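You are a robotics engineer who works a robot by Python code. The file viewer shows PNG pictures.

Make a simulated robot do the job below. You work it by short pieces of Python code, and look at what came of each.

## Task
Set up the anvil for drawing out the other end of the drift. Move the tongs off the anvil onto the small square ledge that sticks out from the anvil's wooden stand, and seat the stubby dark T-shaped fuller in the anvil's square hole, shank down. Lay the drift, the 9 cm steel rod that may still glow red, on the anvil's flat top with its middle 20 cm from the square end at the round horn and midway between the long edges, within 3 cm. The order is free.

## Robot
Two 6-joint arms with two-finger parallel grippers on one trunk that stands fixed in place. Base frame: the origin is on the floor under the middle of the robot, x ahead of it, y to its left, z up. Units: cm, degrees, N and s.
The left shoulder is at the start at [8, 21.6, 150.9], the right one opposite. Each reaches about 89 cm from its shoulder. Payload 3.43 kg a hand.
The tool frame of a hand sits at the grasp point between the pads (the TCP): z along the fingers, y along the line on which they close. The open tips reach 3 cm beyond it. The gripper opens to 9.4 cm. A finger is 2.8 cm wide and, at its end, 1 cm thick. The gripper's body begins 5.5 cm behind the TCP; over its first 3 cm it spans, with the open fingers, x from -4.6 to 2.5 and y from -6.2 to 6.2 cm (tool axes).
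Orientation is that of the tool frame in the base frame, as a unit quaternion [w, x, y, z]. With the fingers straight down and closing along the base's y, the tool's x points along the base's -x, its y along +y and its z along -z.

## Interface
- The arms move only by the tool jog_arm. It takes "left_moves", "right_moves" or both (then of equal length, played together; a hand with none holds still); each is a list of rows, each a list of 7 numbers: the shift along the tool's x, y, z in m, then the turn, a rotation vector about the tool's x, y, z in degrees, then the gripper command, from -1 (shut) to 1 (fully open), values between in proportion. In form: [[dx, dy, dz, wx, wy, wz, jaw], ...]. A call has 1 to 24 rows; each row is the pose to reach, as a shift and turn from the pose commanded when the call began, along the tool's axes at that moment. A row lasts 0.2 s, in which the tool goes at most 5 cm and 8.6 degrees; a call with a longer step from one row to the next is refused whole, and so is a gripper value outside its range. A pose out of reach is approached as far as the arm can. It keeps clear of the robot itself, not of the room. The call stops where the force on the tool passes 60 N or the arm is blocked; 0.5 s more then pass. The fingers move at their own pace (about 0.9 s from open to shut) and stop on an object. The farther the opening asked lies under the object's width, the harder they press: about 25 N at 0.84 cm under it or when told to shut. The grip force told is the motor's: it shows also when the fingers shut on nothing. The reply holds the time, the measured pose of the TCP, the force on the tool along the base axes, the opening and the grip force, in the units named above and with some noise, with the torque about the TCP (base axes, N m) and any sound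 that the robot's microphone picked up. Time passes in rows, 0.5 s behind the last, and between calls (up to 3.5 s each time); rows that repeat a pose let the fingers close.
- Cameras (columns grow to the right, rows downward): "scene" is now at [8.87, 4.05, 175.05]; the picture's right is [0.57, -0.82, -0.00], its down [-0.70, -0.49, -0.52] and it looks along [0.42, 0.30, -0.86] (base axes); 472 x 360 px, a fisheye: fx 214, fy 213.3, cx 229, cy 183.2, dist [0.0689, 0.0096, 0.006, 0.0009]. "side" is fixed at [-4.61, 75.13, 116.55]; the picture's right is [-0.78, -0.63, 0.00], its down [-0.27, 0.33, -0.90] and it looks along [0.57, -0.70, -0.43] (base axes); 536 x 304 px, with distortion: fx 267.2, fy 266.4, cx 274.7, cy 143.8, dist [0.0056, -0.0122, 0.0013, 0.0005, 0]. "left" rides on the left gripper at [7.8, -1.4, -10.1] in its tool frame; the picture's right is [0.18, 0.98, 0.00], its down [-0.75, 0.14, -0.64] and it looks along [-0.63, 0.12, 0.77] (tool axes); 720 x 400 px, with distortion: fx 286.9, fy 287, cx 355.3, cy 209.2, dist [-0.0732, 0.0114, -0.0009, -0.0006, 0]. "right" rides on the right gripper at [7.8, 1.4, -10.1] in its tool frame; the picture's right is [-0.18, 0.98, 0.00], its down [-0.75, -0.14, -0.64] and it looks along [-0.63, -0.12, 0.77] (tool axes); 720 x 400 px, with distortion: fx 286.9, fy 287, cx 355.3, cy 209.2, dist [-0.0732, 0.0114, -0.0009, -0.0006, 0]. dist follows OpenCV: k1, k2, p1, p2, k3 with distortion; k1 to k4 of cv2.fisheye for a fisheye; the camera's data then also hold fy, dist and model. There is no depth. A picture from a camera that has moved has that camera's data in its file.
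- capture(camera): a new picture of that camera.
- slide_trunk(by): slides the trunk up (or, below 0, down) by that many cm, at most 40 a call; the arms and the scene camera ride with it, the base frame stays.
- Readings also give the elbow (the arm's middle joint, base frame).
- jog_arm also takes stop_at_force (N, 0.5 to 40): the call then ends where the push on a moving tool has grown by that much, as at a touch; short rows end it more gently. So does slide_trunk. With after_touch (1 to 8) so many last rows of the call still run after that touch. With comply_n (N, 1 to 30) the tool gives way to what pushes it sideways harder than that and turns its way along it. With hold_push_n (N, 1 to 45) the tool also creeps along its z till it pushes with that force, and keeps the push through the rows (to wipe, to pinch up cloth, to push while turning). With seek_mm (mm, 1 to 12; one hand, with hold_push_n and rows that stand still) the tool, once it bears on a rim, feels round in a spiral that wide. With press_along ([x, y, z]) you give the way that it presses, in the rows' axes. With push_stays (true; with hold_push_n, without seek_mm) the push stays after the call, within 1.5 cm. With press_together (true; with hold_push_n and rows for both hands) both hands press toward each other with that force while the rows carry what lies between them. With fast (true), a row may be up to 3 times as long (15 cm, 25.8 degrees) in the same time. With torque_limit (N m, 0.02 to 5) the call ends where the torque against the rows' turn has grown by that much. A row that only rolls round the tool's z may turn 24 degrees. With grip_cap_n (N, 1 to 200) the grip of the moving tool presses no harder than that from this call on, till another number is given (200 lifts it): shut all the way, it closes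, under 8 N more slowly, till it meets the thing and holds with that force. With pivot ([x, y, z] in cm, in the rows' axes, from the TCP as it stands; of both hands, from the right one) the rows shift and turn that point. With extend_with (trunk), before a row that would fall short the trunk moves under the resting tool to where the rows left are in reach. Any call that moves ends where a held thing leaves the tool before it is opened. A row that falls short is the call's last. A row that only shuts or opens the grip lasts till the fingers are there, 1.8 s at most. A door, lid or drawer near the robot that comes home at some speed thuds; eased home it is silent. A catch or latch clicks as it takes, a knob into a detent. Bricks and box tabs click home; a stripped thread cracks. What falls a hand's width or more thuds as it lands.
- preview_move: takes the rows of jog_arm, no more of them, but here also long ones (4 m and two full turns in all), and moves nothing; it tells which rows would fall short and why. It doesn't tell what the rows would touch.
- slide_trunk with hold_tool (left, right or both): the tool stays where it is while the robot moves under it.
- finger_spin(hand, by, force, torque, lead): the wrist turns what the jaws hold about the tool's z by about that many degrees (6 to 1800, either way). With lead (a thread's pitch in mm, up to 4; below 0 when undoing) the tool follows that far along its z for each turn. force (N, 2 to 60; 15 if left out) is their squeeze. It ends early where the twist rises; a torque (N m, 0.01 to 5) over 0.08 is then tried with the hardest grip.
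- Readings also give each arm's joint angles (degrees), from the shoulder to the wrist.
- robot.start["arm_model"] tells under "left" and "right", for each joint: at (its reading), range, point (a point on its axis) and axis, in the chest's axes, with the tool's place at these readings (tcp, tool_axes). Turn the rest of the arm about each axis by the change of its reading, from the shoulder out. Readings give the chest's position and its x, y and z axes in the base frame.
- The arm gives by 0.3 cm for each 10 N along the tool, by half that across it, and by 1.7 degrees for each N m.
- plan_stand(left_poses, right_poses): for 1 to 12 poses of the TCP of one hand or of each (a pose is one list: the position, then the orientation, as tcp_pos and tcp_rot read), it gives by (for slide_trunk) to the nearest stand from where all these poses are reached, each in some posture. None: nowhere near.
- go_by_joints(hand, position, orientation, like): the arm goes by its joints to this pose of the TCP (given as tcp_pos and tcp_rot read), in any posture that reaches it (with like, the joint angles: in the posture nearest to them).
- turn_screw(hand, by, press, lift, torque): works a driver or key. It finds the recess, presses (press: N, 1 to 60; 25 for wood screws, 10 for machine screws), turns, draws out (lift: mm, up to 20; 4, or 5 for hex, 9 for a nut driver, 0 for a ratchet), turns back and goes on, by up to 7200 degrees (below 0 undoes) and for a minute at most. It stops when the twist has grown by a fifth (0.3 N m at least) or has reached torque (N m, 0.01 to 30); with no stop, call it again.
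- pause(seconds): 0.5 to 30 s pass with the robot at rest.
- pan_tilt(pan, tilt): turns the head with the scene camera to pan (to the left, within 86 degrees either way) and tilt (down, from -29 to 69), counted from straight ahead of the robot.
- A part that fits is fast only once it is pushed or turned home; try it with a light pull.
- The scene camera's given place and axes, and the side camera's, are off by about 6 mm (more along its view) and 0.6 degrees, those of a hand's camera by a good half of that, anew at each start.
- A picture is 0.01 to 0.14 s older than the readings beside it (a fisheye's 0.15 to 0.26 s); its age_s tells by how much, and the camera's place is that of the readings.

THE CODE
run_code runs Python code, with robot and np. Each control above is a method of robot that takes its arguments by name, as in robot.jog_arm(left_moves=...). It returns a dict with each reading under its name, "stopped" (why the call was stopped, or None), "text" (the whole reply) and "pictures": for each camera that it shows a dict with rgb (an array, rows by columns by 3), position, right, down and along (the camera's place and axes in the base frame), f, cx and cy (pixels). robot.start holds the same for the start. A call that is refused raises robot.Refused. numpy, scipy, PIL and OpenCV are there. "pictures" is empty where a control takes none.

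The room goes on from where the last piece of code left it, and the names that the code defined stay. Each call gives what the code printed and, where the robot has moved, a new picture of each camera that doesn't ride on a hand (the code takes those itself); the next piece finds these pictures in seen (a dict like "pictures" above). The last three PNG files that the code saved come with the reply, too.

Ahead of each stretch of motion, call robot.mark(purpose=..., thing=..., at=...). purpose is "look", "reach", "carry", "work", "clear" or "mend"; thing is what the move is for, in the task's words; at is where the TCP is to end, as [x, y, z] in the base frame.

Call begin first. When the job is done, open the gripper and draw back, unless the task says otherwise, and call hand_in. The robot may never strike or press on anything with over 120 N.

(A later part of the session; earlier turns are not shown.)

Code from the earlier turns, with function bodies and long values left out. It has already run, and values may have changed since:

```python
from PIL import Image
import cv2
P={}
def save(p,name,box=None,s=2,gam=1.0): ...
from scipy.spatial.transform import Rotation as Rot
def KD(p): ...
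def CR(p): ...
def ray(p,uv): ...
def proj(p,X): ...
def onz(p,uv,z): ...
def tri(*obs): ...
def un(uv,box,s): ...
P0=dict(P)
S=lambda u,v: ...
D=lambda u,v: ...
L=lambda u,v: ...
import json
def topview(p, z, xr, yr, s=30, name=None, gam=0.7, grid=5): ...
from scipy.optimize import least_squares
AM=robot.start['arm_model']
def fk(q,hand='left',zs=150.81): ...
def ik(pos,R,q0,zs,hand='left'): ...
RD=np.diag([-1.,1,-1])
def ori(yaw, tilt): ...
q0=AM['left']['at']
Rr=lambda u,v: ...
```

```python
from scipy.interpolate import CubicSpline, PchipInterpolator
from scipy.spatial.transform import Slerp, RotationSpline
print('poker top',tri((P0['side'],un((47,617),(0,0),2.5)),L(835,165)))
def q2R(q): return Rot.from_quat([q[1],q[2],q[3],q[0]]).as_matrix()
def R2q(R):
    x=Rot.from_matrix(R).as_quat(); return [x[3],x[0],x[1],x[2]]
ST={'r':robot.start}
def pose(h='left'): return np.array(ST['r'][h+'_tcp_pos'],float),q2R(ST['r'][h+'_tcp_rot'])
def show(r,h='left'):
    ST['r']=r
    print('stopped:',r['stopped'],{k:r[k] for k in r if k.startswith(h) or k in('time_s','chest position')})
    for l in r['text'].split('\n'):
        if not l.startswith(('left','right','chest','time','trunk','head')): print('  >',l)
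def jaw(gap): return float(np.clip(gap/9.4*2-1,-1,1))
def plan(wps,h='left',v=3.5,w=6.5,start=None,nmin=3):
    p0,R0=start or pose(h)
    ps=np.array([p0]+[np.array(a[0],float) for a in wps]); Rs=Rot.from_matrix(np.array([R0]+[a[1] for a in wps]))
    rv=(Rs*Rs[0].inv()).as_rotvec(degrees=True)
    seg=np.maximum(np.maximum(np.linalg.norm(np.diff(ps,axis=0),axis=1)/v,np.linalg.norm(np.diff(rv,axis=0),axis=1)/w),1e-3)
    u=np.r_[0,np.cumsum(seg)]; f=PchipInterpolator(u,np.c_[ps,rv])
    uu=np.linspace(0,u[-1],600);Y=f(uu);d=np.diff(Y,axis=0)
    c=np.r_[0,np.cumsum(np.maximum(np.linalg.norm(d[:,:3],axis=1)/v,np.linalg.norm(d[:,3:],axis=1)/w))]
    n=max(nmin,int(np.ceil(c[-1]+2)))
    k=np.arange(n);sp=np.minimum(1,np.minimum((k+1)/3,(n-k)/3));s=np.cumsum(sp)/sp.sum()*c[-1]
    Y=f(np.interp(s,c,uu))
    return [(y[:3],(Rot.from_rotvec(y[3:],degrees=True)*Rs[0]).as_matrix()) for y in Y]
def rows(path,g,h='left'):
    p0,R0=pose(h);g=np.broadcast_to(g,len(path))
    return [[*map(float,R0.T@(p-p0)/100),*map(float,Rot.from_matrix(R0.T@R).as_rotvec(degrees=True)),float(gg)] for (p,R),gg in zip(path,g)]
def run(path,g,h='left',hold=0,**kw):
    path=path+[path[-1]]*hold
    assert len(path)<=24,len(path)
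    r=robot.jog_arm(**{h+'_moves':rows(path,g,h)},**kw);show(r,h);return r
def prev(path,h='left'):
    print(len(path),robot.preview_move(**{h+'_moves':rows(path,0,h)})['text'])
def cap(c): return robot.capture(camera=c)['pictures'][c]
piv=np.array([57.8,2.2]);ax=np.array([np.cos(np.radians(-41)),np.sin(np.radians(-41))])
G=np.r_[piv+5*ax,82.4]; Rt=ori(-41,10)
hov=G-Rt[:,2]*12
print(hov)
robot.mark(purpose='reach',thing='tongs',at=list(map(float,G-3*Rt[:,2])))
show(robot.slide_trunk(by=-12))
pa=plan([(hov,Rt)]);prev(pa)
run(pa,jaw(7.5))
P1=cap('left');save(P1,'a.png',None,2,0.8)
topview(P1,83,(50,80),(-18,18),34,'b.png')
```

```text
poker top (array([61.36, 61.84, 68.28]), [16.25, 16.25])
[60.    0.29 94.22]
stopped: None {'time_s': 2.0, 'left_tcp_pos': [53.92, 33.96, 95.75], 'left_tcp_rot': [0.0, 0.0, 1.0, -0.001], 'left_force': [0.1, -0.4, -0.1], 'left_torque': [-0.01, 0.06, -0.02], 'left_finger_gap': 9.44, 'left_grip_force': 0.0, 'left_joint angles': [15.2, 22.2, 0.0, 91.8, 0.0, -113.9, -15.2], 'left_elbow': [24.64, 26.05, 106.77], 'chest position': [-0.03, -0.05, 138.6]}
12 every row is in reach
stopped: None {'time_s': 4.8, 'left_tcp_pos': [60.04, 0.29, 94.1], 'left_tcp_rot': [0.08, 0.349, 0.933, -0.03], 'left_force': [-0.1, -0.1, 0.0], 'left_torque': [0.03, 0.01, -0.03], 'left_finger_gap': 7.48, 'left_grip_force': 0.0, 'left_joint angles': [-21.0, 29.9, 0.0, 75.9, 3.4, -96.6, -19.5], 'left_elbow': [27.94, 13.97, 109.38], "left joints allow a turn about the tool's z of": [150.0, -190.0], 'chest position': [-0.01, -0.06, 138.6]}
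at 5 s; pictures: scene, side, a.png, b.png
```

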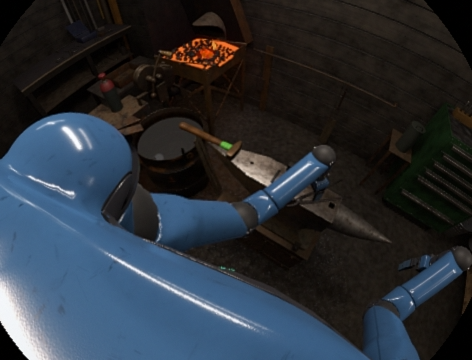

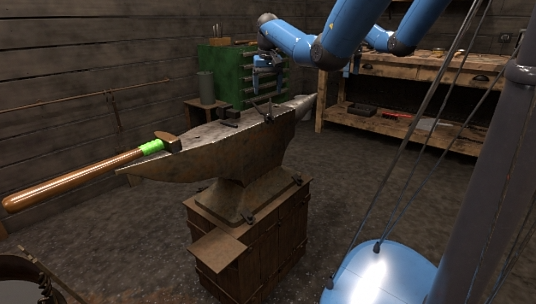

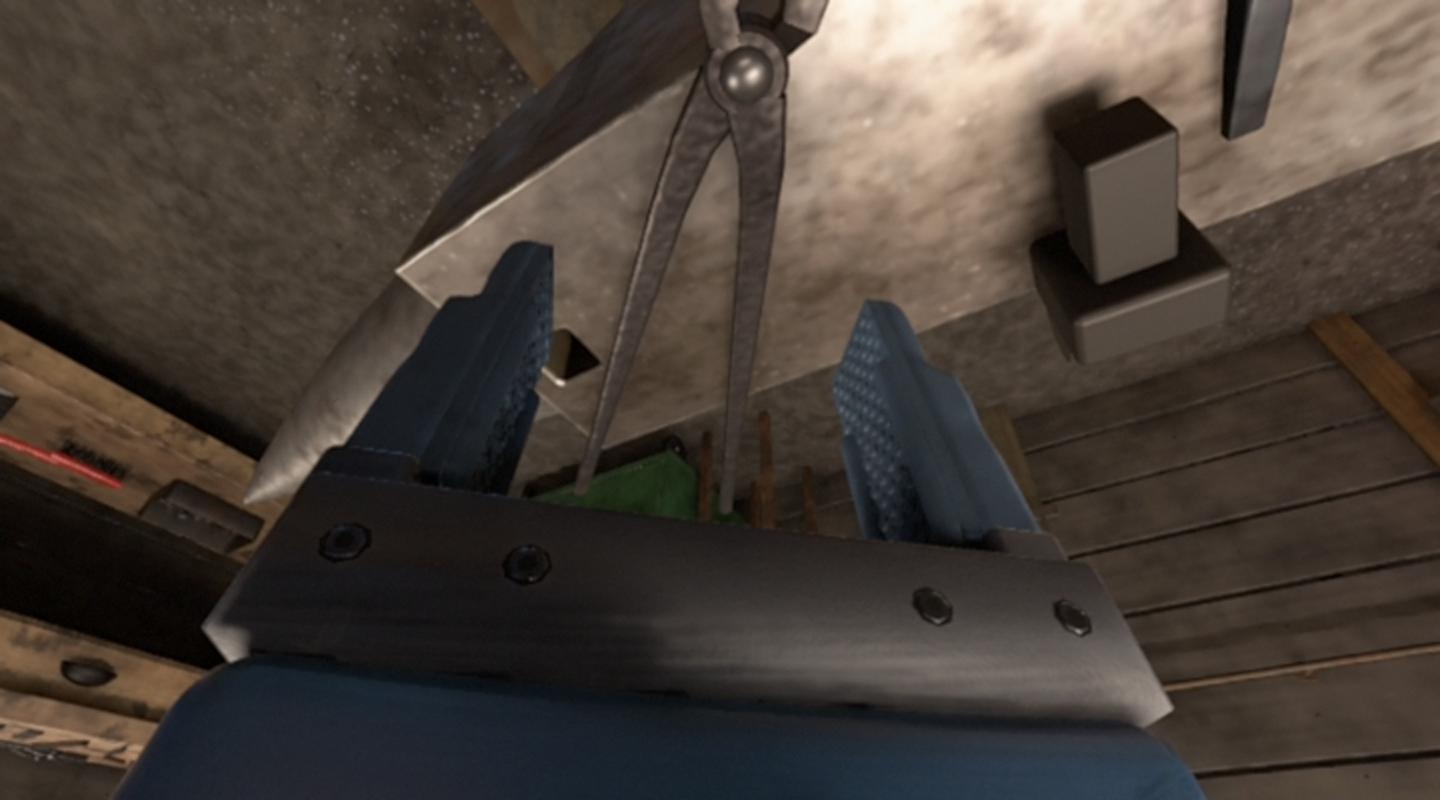

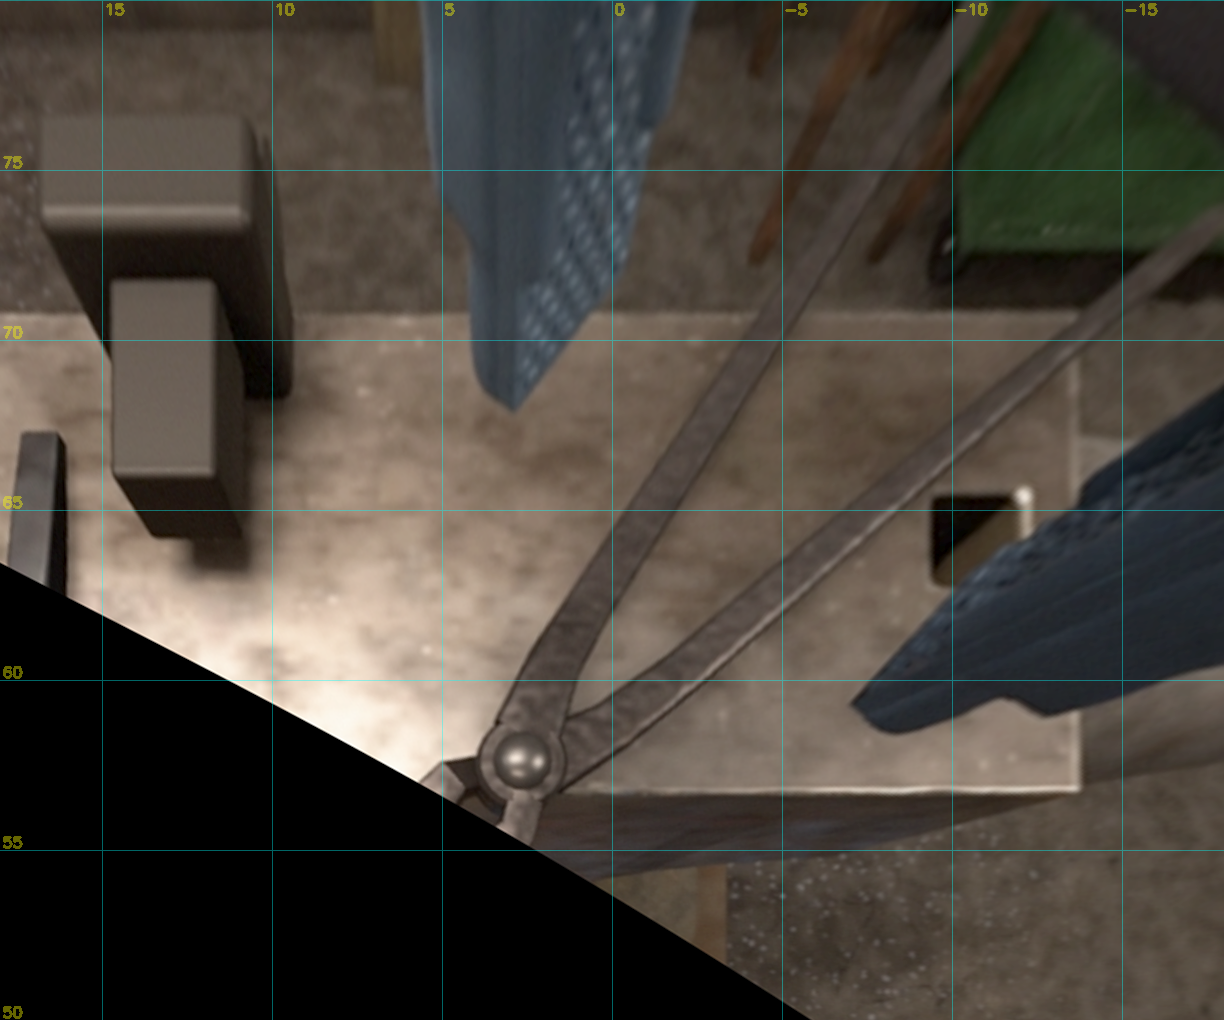

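```python
L1=lambda u,v:(P1,un((u,v),(0,0),2))
L5=lambda u,v:(P0['left'],un((u,v),(0,0),5))
D12=lambda u,v:(P0['side'],un((u,v),(200,85),12))
for c in P0: P0[c]['cam']=c
P1['cam']='left'
OBS={
'pritchel':[S(299,283),D(429,308),L(618,272)],
'drift_far':[S(426,318),D(523,251),L1(1244,133)],
'drift_near':[S(390,372),D(589,266),L(406,178)],
'hardy':[S(658,479),D(743,184),Rr(1317,267)],
'hardy_FL':[L5(52,533),L1(601,363),Rr(1326,285)],
'corner':[S(657,561),D(820,195),Rr(1323,154),L1(398,270)],
'horn':[S(935,648),D(908,133),Rr(831,329),L1(246,501)],
'pivot':[S(508,462),D12(818,357),L5(350,268),L1(747,75)],
'rein1':[S(711,359),L(102,384),Rr(1235,438),L1(726,512)],
'rein2':[S(742,447),D(721,153),Rr(1176,392),L1(581,492)],
'sh_end_TR':[L5(729,633),L1(1085,168),D12(481,315)],
'sh_end_TL':[L5(836,647),L1(1177,131),D12(430,335)],
'sh_end_BR':[L5(785,593),L1(1054,133)],
'sh_end_BL':[L5(880,606),L1(1137,96),D12(430,403)],
'sh_root_TR':[L5(773,806),L1(1096,284)],
'sh_root_TL':[L5(872,822),L1(1177,255)],
'col_TR':[L5(712,826),L1(1074,322),D12(390,240)],
'ledge3':[S(170,402),D(388,757),L(785,108)],
'ledge4':[D(510,668),L(672,90)],
'ledge1':[S(185,543),D(631,750)],
}
CAMS=['scene','side','left','right']
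def corr(p,c):
    R=CR(p);q=dict(p);q['position']=np.array(p['position'])+R@c[:3]
    R2=R@Rot.from_rotvec(c[3:],degrees=True).as_matrix();q['right'],q['down'],q['along']=R2.T;return q
def ba(OBS,extra=None):
    names=list(OBS);X0=np.array([tri(*OBS[n])[0] for n in names])
    def f(x):
        C=x[:24].reshape(4,6);X=x[24:].reshape(-1,3);r=[]
        for n,Xi in zip(names,X):
            for p,uv in OBS[n]: r+=list((proj(corr(p,C[CAMS.index(p['cam'])]),Xi)[0]-uv)/0.7)
        r+=list((C/np.array([[.5]*3+[.45]*3]*2+[[.25]*3+[.25]*3]*2)).ravel())
        d=dict(zip(names,X));fl=[d[k][2] for k in d if k.startswith(('pritchel','hardy','corner'))]
        r+=list((np.array(fl)-np.mean(fl))/0.08)
        if extra: r+=list(extra(d,C))
        return np.array(r)
    s=least_squares(f,np.r_[np.zeros(24),X0.ravel()],loss='soft_l1')
    C=s.x[:24].reshape(4,6);X=dict(zip(names,s.x[24:].reshape(-1,3)))
    print(C)
    for n in names: print(n,X[n],[round(float(np.linalg.norm(proj(corr(p,C[CAMS.index(p['cam'])]),X[n])[0]-uv)),1) for p,uv in OBS[n]])
    return C,X
C,X=ba(OBS)
def overlay(p,pts,name,box,s,gam=0.7,lines=None):
    im=p['rgb'][box[1]:box[3],box[0]:box[2]];im=(255*(im/255.)**gam).astype(np.uint8)
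    im=cv2.resize(im,None,fx=s,fy=s,interpolation=cv2.INTER_CUBIC)
    uv=((proj(p,np.array(pts))-box[:2]+.5)*s-.5).round().astype(int)
    for u in uv: cv2.circle(im,tuple(map(int,u)),3,(255,0,0),1)
    for a,b in (lines or []): cv2.line(im,tuple(map(int,uv[a])),tuple(map(int,uv[b])),(0,255,0),1)
    Image.fromarray(im).save(name)
p,R=pose()
overlay(corr(P1,C[2]),[p+R@np.array([x,y,3]) for x in(-1.4,1.4) for y in(-4.74,-3.74,3.74,4.74)],'a.png',(200,90,520,280),4,0.5)
overlay(corr(seen['side'],C[1]),[p+R@np.array([x,y,3]) for x in(-1.4,1.4) for y in(-4.74,-3.74,3.74,4.74)],'b.png',(210,40,310,135),10,0.6)
```

```text
[[-0.02 -0.01  0.05 -0.13 -0.09  0.09]
 [-0.01 -0.04  0.17 -0.01 -0.01  0.08]
 [-0.01  0.12  0.51  0.    0.09  0.04]
 [ 0.08  0.08 -0.03 -0.09  0.11  0.07]]
pritchel [64.22 29.79 81.97] [0.3, 0.6, 0.3]
drift_far [68.14 16.95 82.18] [0.3, 0.1, 0.1]
drift_near [59.94 16.74 82.64] [0.3, 0.5, 0.1]
hardy [ 65.26 -11.37  81.98] [0.0, 0.5, 0.1]
hardy_FL [ 66.43 -10.23  81.99] [0.1, 0.7, 2.4]
corner [ 57.4  -14.54  81.95] [0.5, 0.5, 0.6, 0.3]
horn [ 64.92 -44.76  81.12] [0.8, 0.1, 0.2, 0.3]
pivot [57.77  2.59 83.72] [0.6, 0.3, 0.2, 0.2]
rein1 [ 80.9  -11.29  82.33] [0.5, 0.8, 0.4, 1.0]
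rein2 [ 74.55 -18.46  82.36] [2.2, 0.3, 0.1, 0.3]
sh_end_TR [64.34 10.59 85.73] [0.2, 0.1, 0.2]
sh_end_TL [64.37 13.11 85.73] [0.4, 0.2, 0.7]
sh_end_BR [64.38 10.58 83.21] [0.3, 0.2]
sh_end_BL [64.27 13.07 83.37] [0.3, 0.2, 0.5]
sh_root_TR [69.11 10.53 85.79] [0.4, 0.2]
sh_root_TL [69.09 13.12 85.82] [0.7, 0.3]
col_TR [69.45  9.39 86.8 ] [0.8, 0.3, 0.4]
ledge3 [58.24 43.3  48.18] [0.5, 0.4, 0.4]
ledge4 [58.63 30.76 48.41] [0.8, 0.3]
ledge1 [43.52 30.38 48.15] [0.2, 0.1]
at 5 s; pictures: a.png, b.png
```

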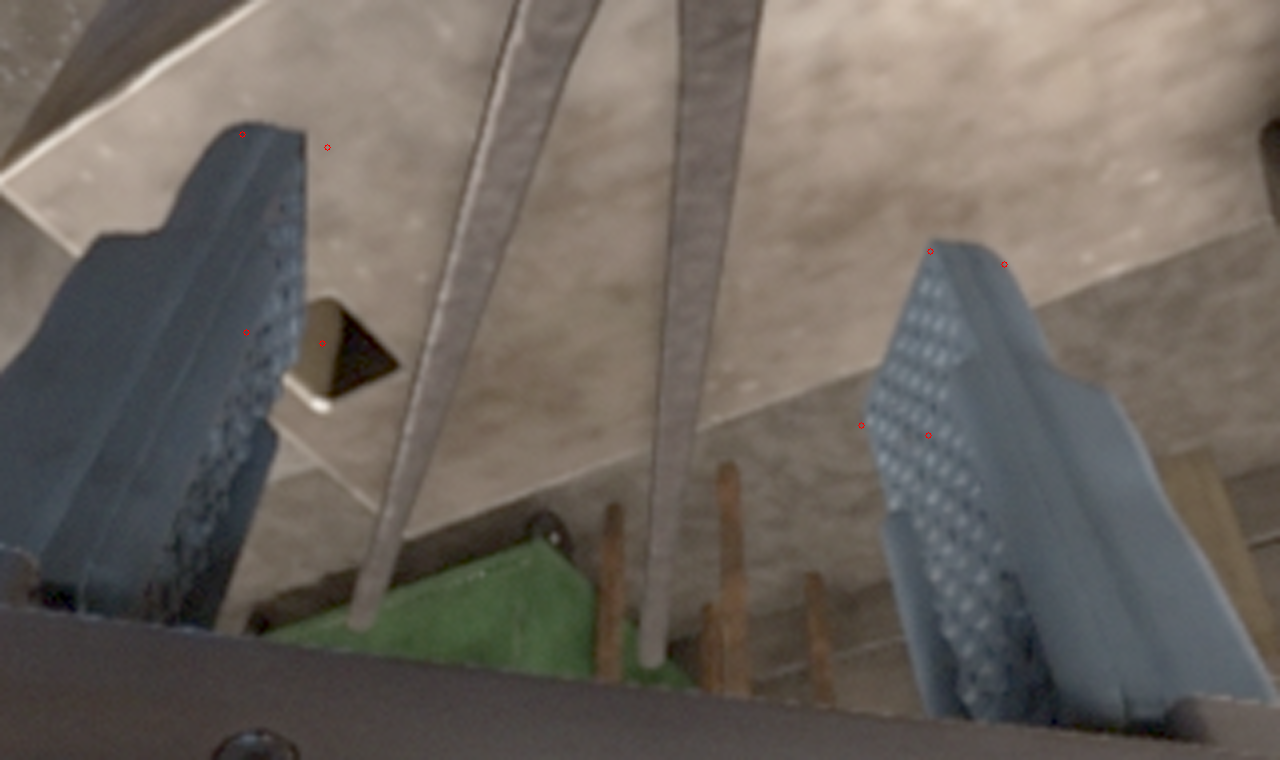

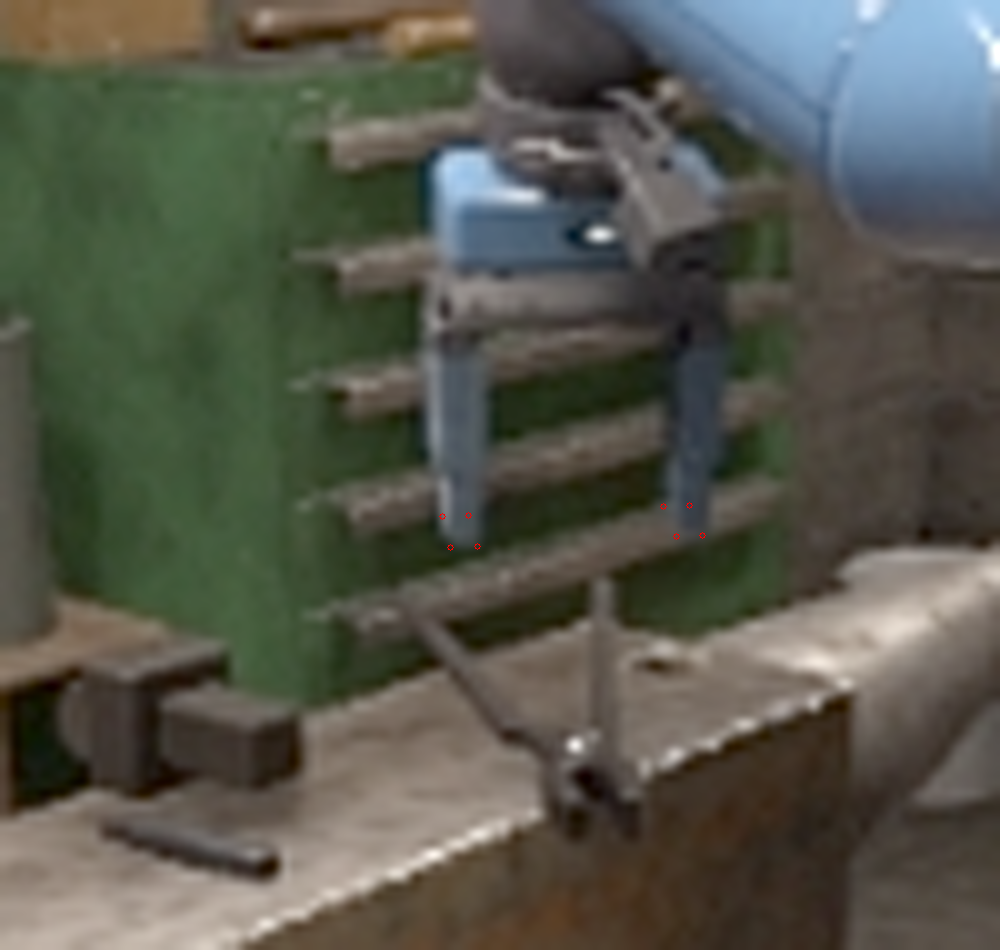

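```python
piv=np.array([57.77,2.59]);ax=np.array([np.cos(np.radians(-41.2)),np.sin(np.radians(-41.2))])
Rt=ori(-41.2,2);G=np.r_[piv+5.0*ax,82.2]-3*Rt[:,2]
pa=plan([(G+[-0.15,0.1,3.5],Rt),(G,Rt)],v=2.2);prev(pa)
r=run(pa,jaw(6.5))
P2=cap('left');P2['cam']='left';save(P2,'a.png',None,2,0.8)
if abs(r['left_force'][2])<4:
    r=run([pose()],-1)
    P3=cap('left');P3['cam']='left';save(P3,'b.png',None,2,0.8)
```

```text
7 every row is in reach
stopped: None {'time_s': 6.5, 'left_tcp_pos': [61.56, -0.77, 85.07], 'left_tcp_rot': [0.018, 0.353, 0.935, -0.007], 'left_force': [0.2, 0.3, 2.8], 'left_torque': [-0.02, 0.09, -0.08], 'left_finger_gap': 6.5, 'left_grip_force': 0.2, 'left_joint angles': [-22.4, 40.4, 0.0, 41.4, 0.7, -79.9, -19.0], 'left_elbow': [32.56, 11.58, 113.65], "left joints allow a turn about the tool's z of": [150.0, -190.0], 'chest position': [-0.1, 0.02, 138.86]}
stopped: None {'time_s': 7.5, 'left_tcp_pos': [61.54, -0.71, 85.11], 'left_tcp_rot': [0.014, 0.352, 0.936, -0.006], 'left_force': [-0.3, 1.1, 2.8], 'left_mean force': [-0.81, 0.06, 3.23], 'left_torque': [-0.01, 0.05, 0.03], 'left_finger_gap': 3.48, 'left_grip_force': 24.7, 'left_joint angles': [-22.4, 40.9, 0.0, 40.6, 0.6, -79.8, -18.9], 'left_elbow': [32.59, 11.42, 114.01], "left joints allow a turn about the tool's z of": [150.0, -190.0], 'chest position': [-0.08, 0.02, 138.86]}
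at 8 s; pictures: scene, side, a.png, b.png
```

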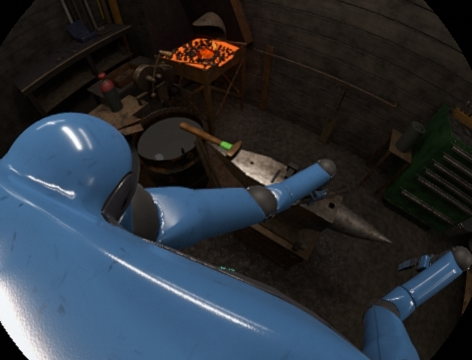

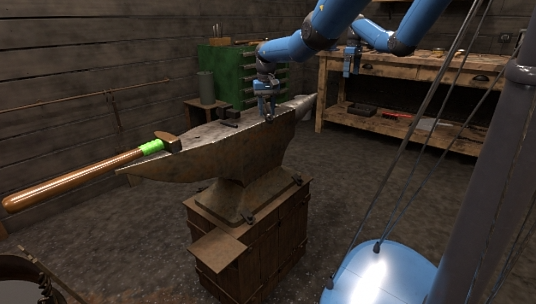

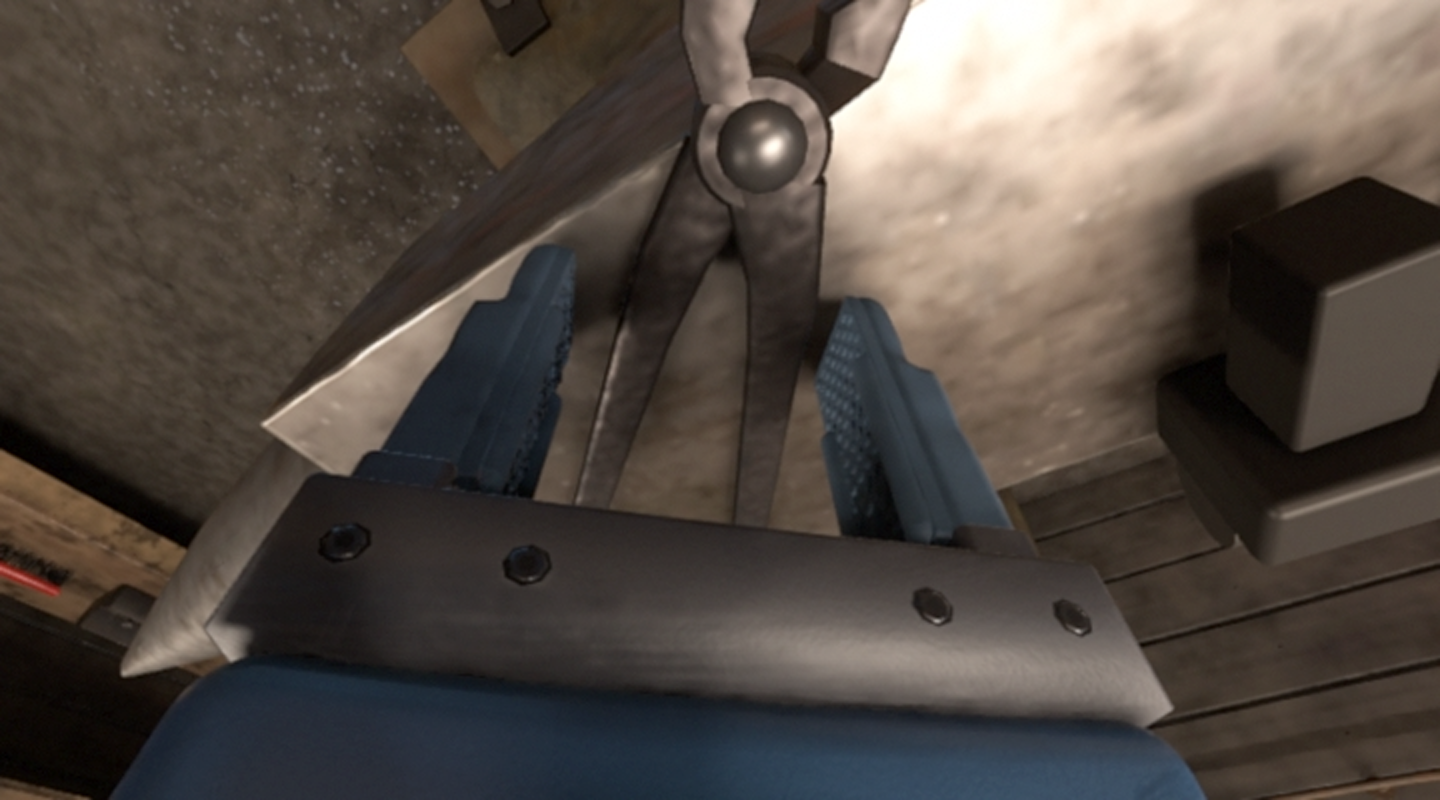

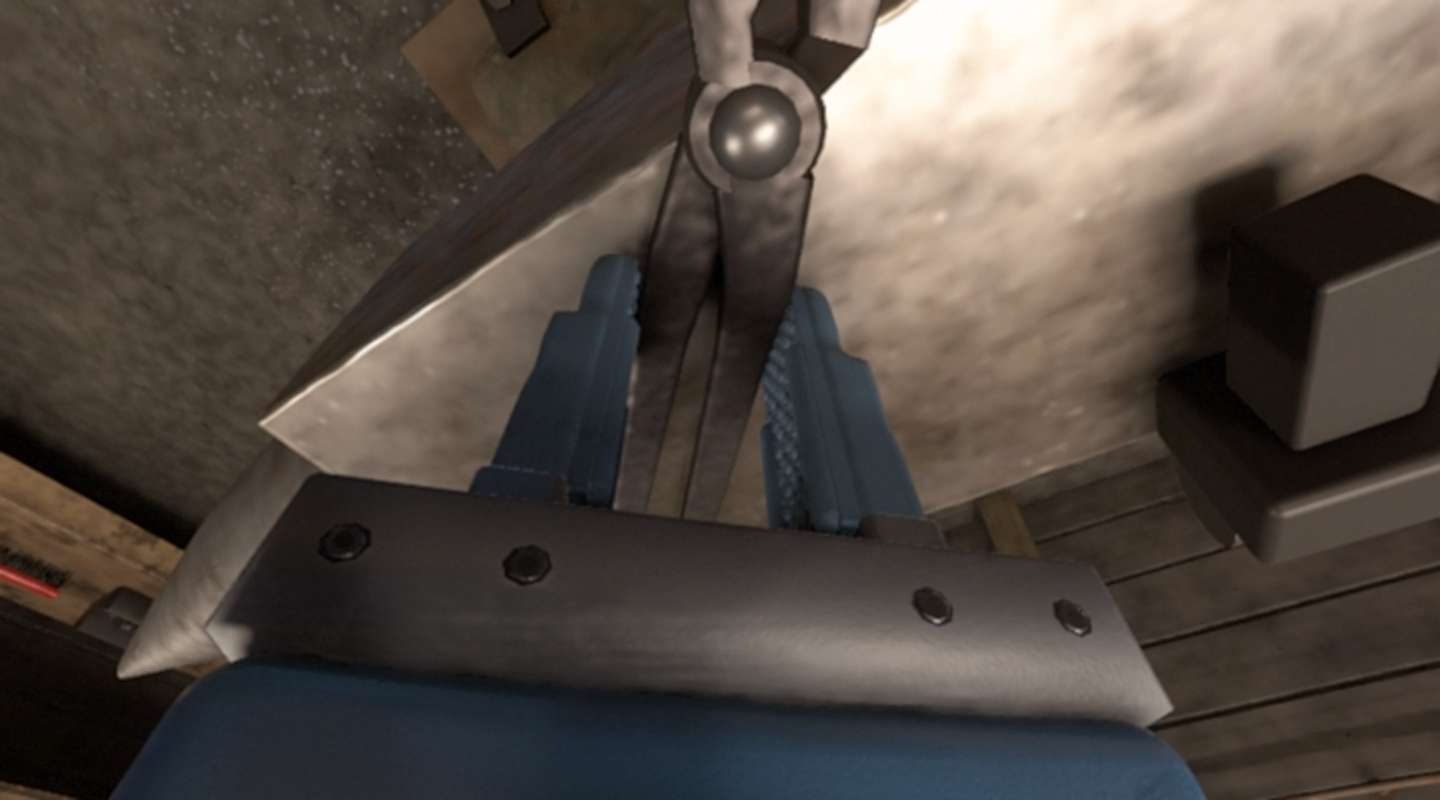

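```python
robot.mark(purpose='carry',thing='tongs',at=[50.5,36.8,51.3])
p,R=pose()
pa=plan([(p+[0,0,3],Rt),(p+[-1.5,0.5,8],Rt)],v=2.0)
r=run(pa,-1)
P4=cap('left');P4['cam']='left';save(P4,'a.png',None,2,0.8)
save(cap('side'),'b.png',(190,30,330,150),8,0.6)
print(pose()[1].T@np.array(r['left_torque']))
```

```text
stopped: None {'time_s': 9.6, 'left_tcp_pos': [59.98, 0.11, 93.03], 'left_tcp_rot': [0.018, 0.353, 0.936, -0.006], 'left_force': [-0.1, -1.2, -5.0], 'left_torque': [0.07, 0.07, -0.01], 'left_finger_gap': 3.48, 'left_grip_force': 25.5, 'left_joint angles': [-22.3, 34.4, 0.0, 66.8, 0.6, -98.9, -18.8], 'left_elbow': [30.16, 12.47, 110.87], "left joints allow a turn about the tool's z of": [150.0, -190.0], 'chest position': [0.11, -0.01, 138.81]}
[-0.01  0.1   0.01]
at 10 s; pictures: scene, side, a.png, b.png
```

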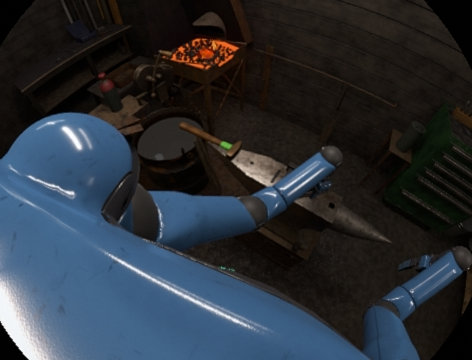

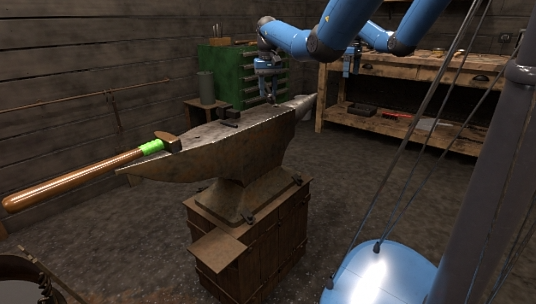

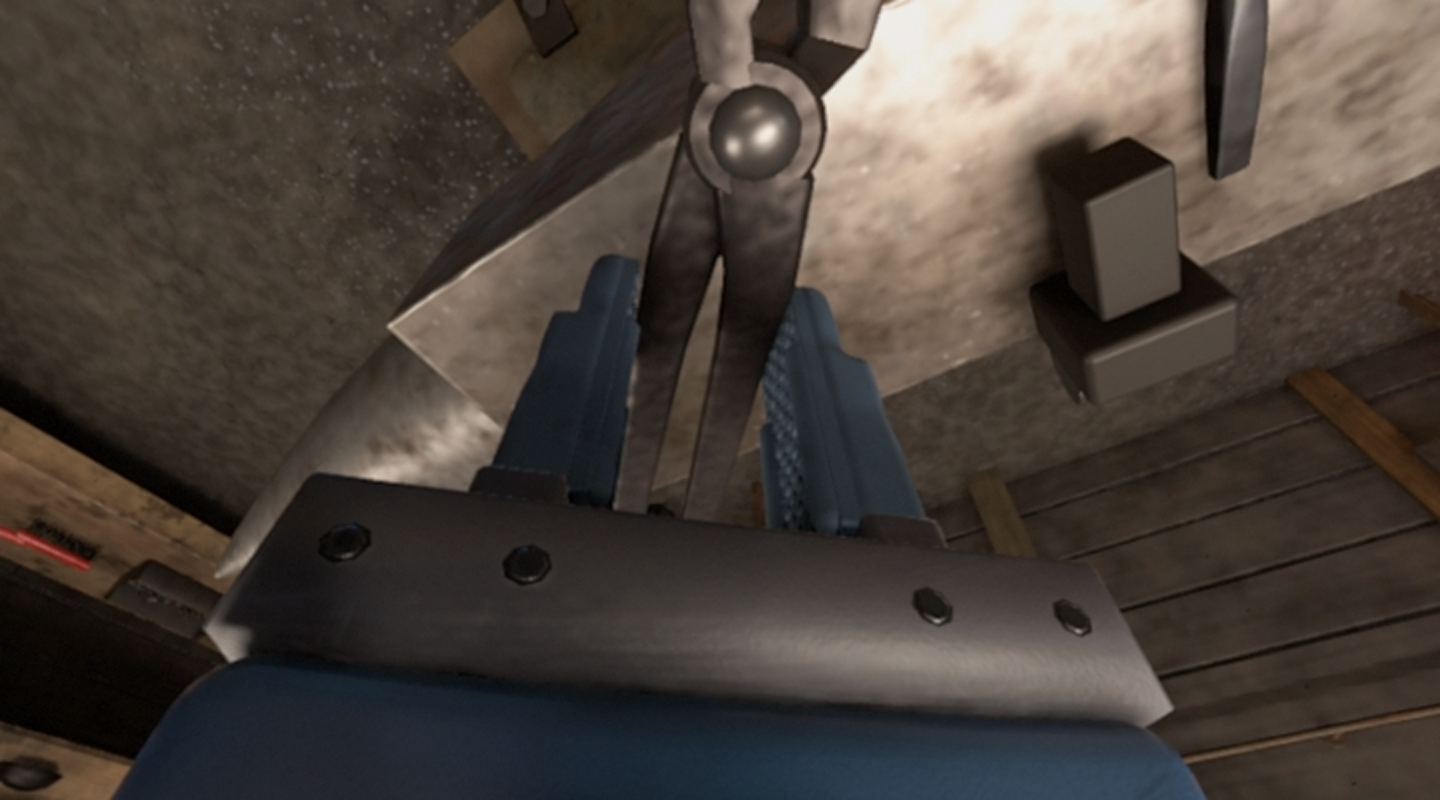

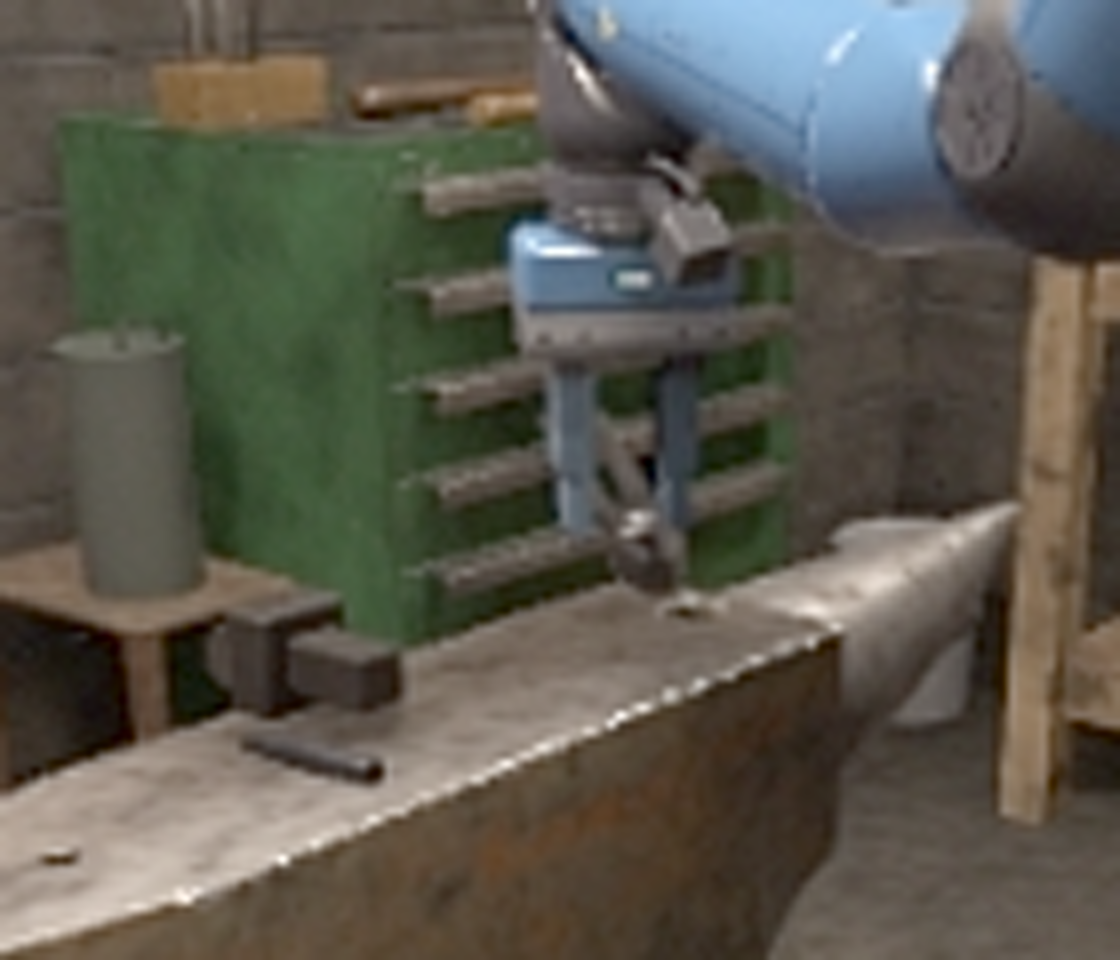

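```python
print('poker top',tri((P0['side'],un((47,617),(0,0),2.5)),L(1030,328)),'foot',onz(*L(835,165),0))
def chk(path,zs,step=2):
    q=ST['r']['left_joint angles']
    for i,(p,R) in enumerate(path):
        q,e=ik(p,R,q,zs)
        if i%step==0 or i==len(path)-1: print(i,p.round(1),q.round(0),round(e,2),'elbow',fk(q,'left',zs)[2][3].round(0))
pa=plan([((50,13,93.5),ori(-5,12)),((41,29,89),ori(45,12))],v=3.0,w=6);prev(pa);chk(pa,138.8)
for p,R in pa[::2]: print('rein end',(p+R@[-22.5,0,3.8]).round(1),'jaw',(p+R@[12,0,3]).round(1))
```

```text
poker top (array([72.79, 75.79, 64.46]), [2.82, 2.82]) foot [74.13 62.78  0.  ]
17 every row is in reach
0 [59.4  0.8 93.1] [ -22.   33.    0.   70.    1. -100.  -18.] 0.0 elbow [ 29.  13. 110.]
2 [56.6  4.1 93.3] [ -20.   24.    0.   84.    1. -102.  -11.] 0.0 elbow [ 25.  16. 107.]
4 [53.5  8.1 93.5] [ -17.   15.    0.   97.   -0. -103.   -3.] 0.0 elbow [ 21.  18. 105.]
6 [50.6 12.1 93.5] [ -13.    9.    0.  106.   -1. -103.    5.] 0.0 elbow [ 17.  20. 104.]
8 [48.  16.1 93.3] [  -9.    4.    0.  112.   -2. -104.   12.] 0.0 elbow [ 14.  21. 103.]
10 [45.7 19.9 92.5] [  -4.   -1.    0.  116.   -4. -103.   19.] 0.0 elbow [ 11.  21. 103.]
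12 [43.6 23.6 91.3] [   1.   -4.    0.  117.   -5. -101.   26.] 0.0 elbow [  9.  22. 102.]
14 [41.8 27.2 89.8] [   6.   -7.    0.  117.   -6. -100.   32.] 0.0 elbow [  7.  22. 102.]
16 [41. 29. 89.] [  8.  -7.   0. 116.  -7. -99.  35.] 0.0 elbow [  7.  21. 102.]
rein end [ 76.9 -13.6  90.4] jaw [50.3  8.3 89.5]
rein end [76.3 -7.4 92. ] jaw [46.6 10.  89. ]
rein end [75.   0.7 93.6] jaw [42.8 11.9 88.5]
rein end [73.2  9.1 94.4] jaw [39.6 13.6 88.1]
rein end [70.8 17.7 94.4] jaw [37.  15.2 87.8]
rein end [67.6 26.1 93.7] jaw [35.1 16.8 87. ]
rein end [63.8 34.2 92.4] jaw [33.8 18.4 85.8]
rein end [59.5 41.7 90.8] jaw [33.2 20.2 84.4]
rein end [57.1 45.1 90. ] jaw [33.1 21.1 83.6]
at 10 s; pictures: scene, side
```

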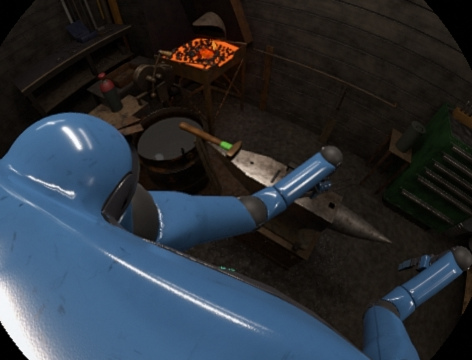

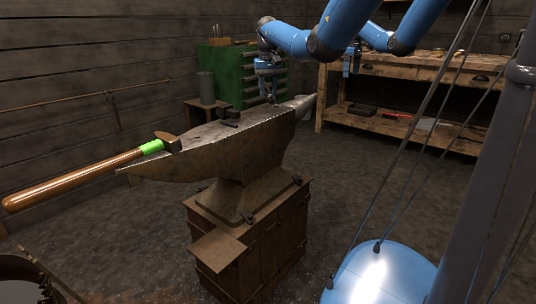

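```python
pa=plan([((49.5,13,94),ori(-3,12)),((39.5,29,91),ori(48,12))],v=3.0,w=6)
r=run(pa,-1)
P5=cap('left');P5['cam']='left';save(P5,'a.png',None,2,0.7)
p,R=pose();pts=[p+R@[-22.5,0,3.6],p+R@[12,0,2.5]]
overlay(cap('side'),pts,'b.png',(60,30,330,300),4,0.6)
overlay(cap('scene'),pts,'c.png',(130,110,330,270),5,0.6)
print(pts)
```

```text
stopped: None {'time_s': 13.6, 'left_tcp_pos': [39.38, 28.72, 90.97], 'left_tcp_rot': [0.097, -0.404, 0.909, 0.039], 'left_force': [1.6, -0.5, -4.3], 'left_torque': [-0.05, 0.05, 0.0], 'left_finger_gap': 3.48, 'left_grip_force': 24.9, 'left_joint angles': [8.0, -9.2, 0.0, 121.3, -7.5, -102.6, 37.7], 'left_elbow': [5.78, 21.3, 102.45], "left joints allow a turn about the tool's z of": [210.0, -130.0], 'chest position': [0.1, 0.02, 138.86]}
[array([54.64, 45.61, 92.12]), array([31.88, 20.37, 86.03])]
at 14 s; pictures: scene, side, a.png, b.png, c.png
```

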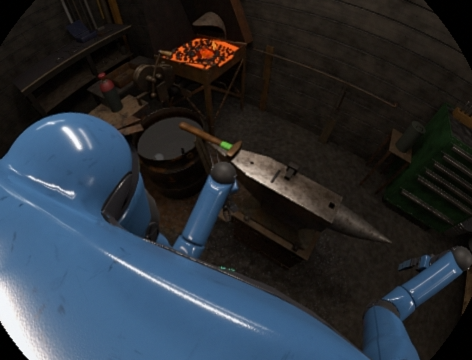

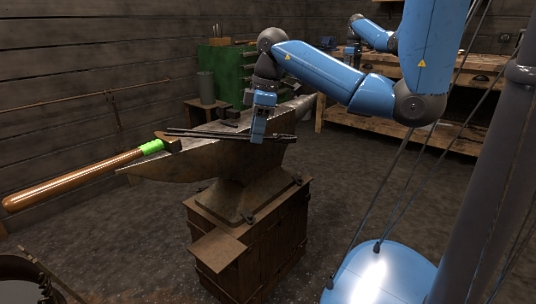

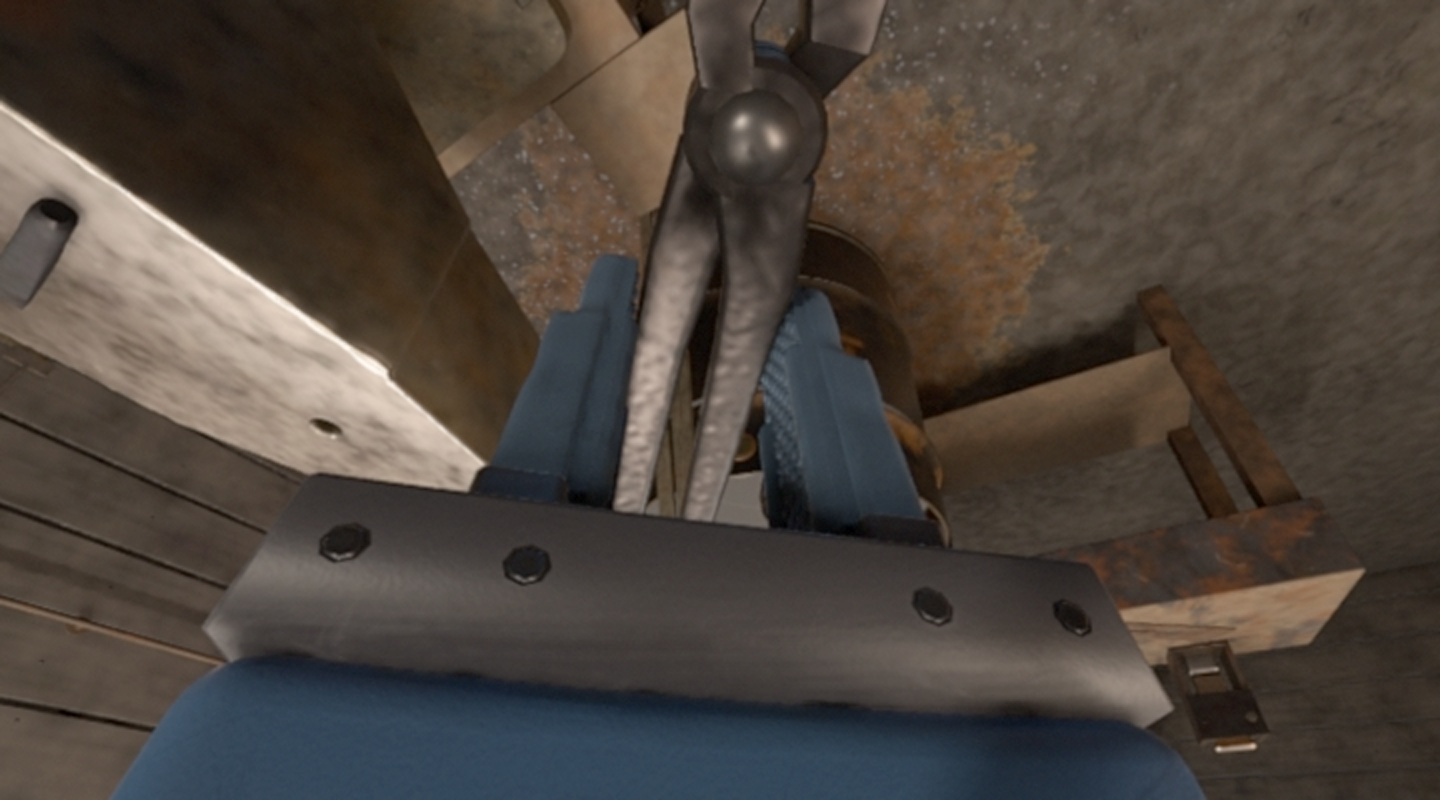

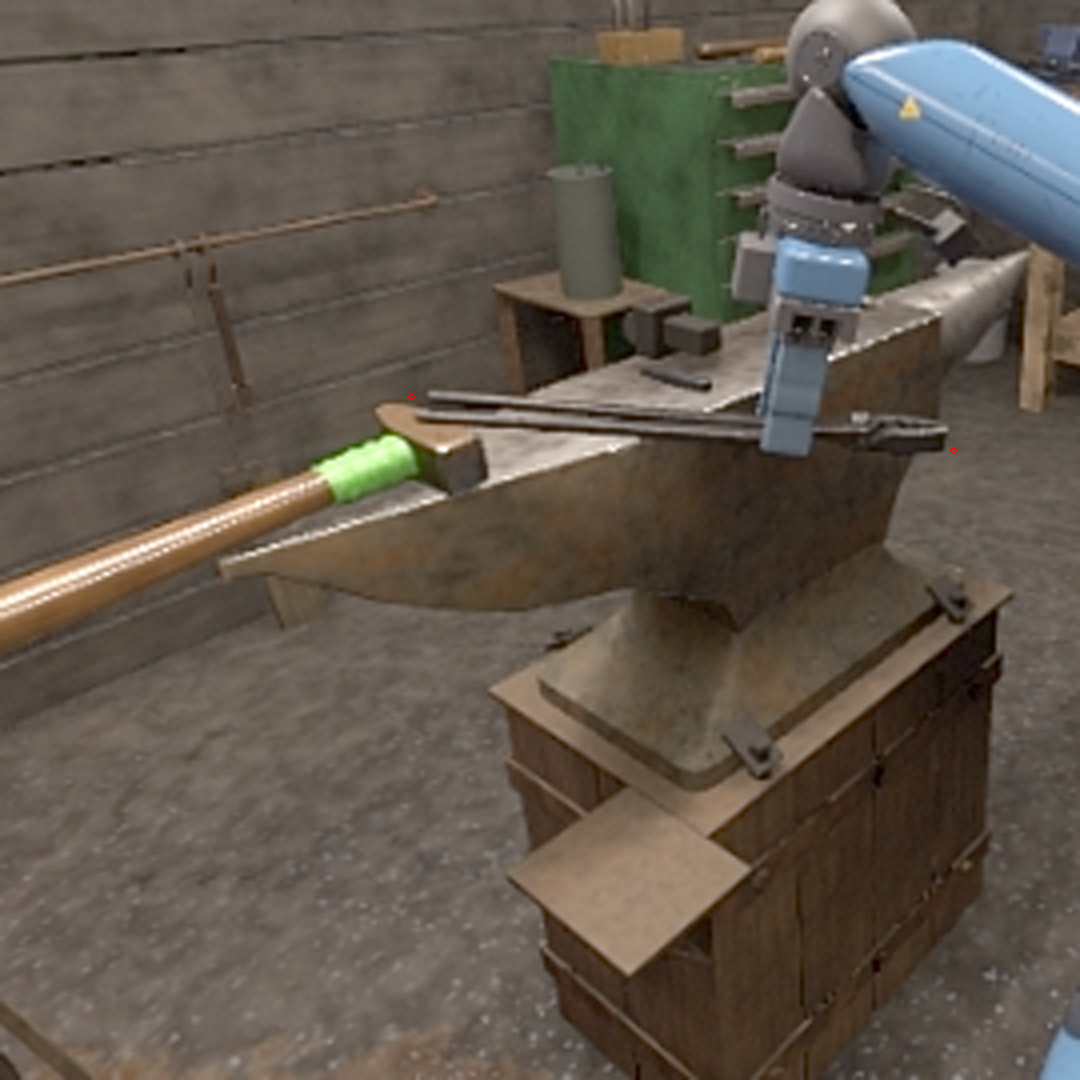

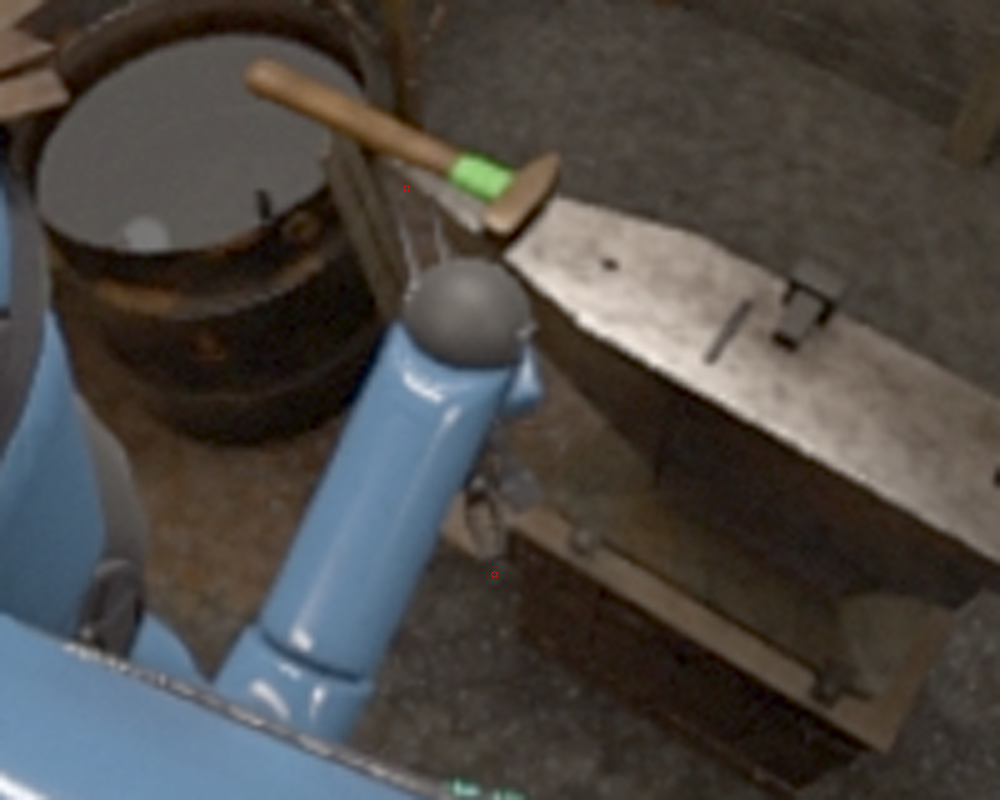

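```python
show(robot.slide_trunk(by=-19))
Rl=ori(30,2)
pa=plan([((44,32.5,60.5),ori(38,7)),((49.5,36.0,54),Rl)],v=2.8,w=6);prev(pa);chk(pa,ST['r']['chest position'][2])
r=run(pa,-1)
P6=cap('left');P6['cam']='left';save(P6,'a.png',None,2,0.7)
topview(corr(P6,C[2]),48.2,(38,70),(22,52),30,'c.png')
save(cap('side'),'b.png',(130,130,330,304),5,0.6)
```

```text
stopped: None {'time_s': 16.5, 'left_tcp_pos': [39.43, 28.61, 71.99], 'left_tcp_rot': [0.097, -0.404, 0.909, 0.039], 'left_force': [0.2, 0.9, -4.8], 'left_torque': [-0.08, 0.07, 0.01], 'left_finger_gap': 3.48, 'left_grip_force': 25.4, 'left_joint angles': [7.9, -9.1, 0.0, 121.3, -7.6, -102.6, 37.7], 'left_elbow': [6.0, 21.25, 83.36], 'chest position': [-0.04, 0.06, 119.78]}
10 every row is in reach
0 [39.6 28.8 71.1] [   8.   -9.    0.  120.   -7. -101.   37.] 0.0 elbow [ 6. 21. 83.]
2 [40.9 30.1 66.9] [ 11.  -7.   0. 110.  -5. -94.  32.] 0.0 elbow [ 7. 21. 83.]
4 [43.1 31.9 62.1] [ 14.  -3.   0.  97.  -3. -88.  25.] 0.0 elbow [10. 22. 83.]
6 [45.9 33.8 57.7] [ 17.   5.   0.  81.  -2. -81.  18.] 0.0 elbow [14. 24. 84.]
8 [48.9 35.6 54.6] [ 19.  14.   0.  64.  -1. -75.  12.] 0.0 elbow [19. 25. 85.]
9 [49.5 36.  54. ] [ 19.  16.   0.  60.  -0. -74.  11.] 0.0 elbow [21. 26. 86.]
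stopped: None {'time_s': 18.9, 'left_tcp_pos': [49.48, 36.07, 53.93], 'left_tcp_rot': [0.017, -0.26, 0.965, 0.007], 'left_force': [0.1, -0.3, -4.4], 'left_torque': [-0.04, 0.06, -0.01], 'left_finger_gap': 3.48, 'left_grip_force': 25.3, 'left_joint angles': [19.1, 15.7, 0.0, 60.0, -0.7, -73.8, 11.3], 'left_elbow': [20.91, 25.92, 85.85], "left joints allow a turn about the tool's z of": [180.0, -160.0], 'chest position': [0.01, 0.06, 119.78]}
at 19 s; pictures: scene, side, a.png, c.png, b.png
```

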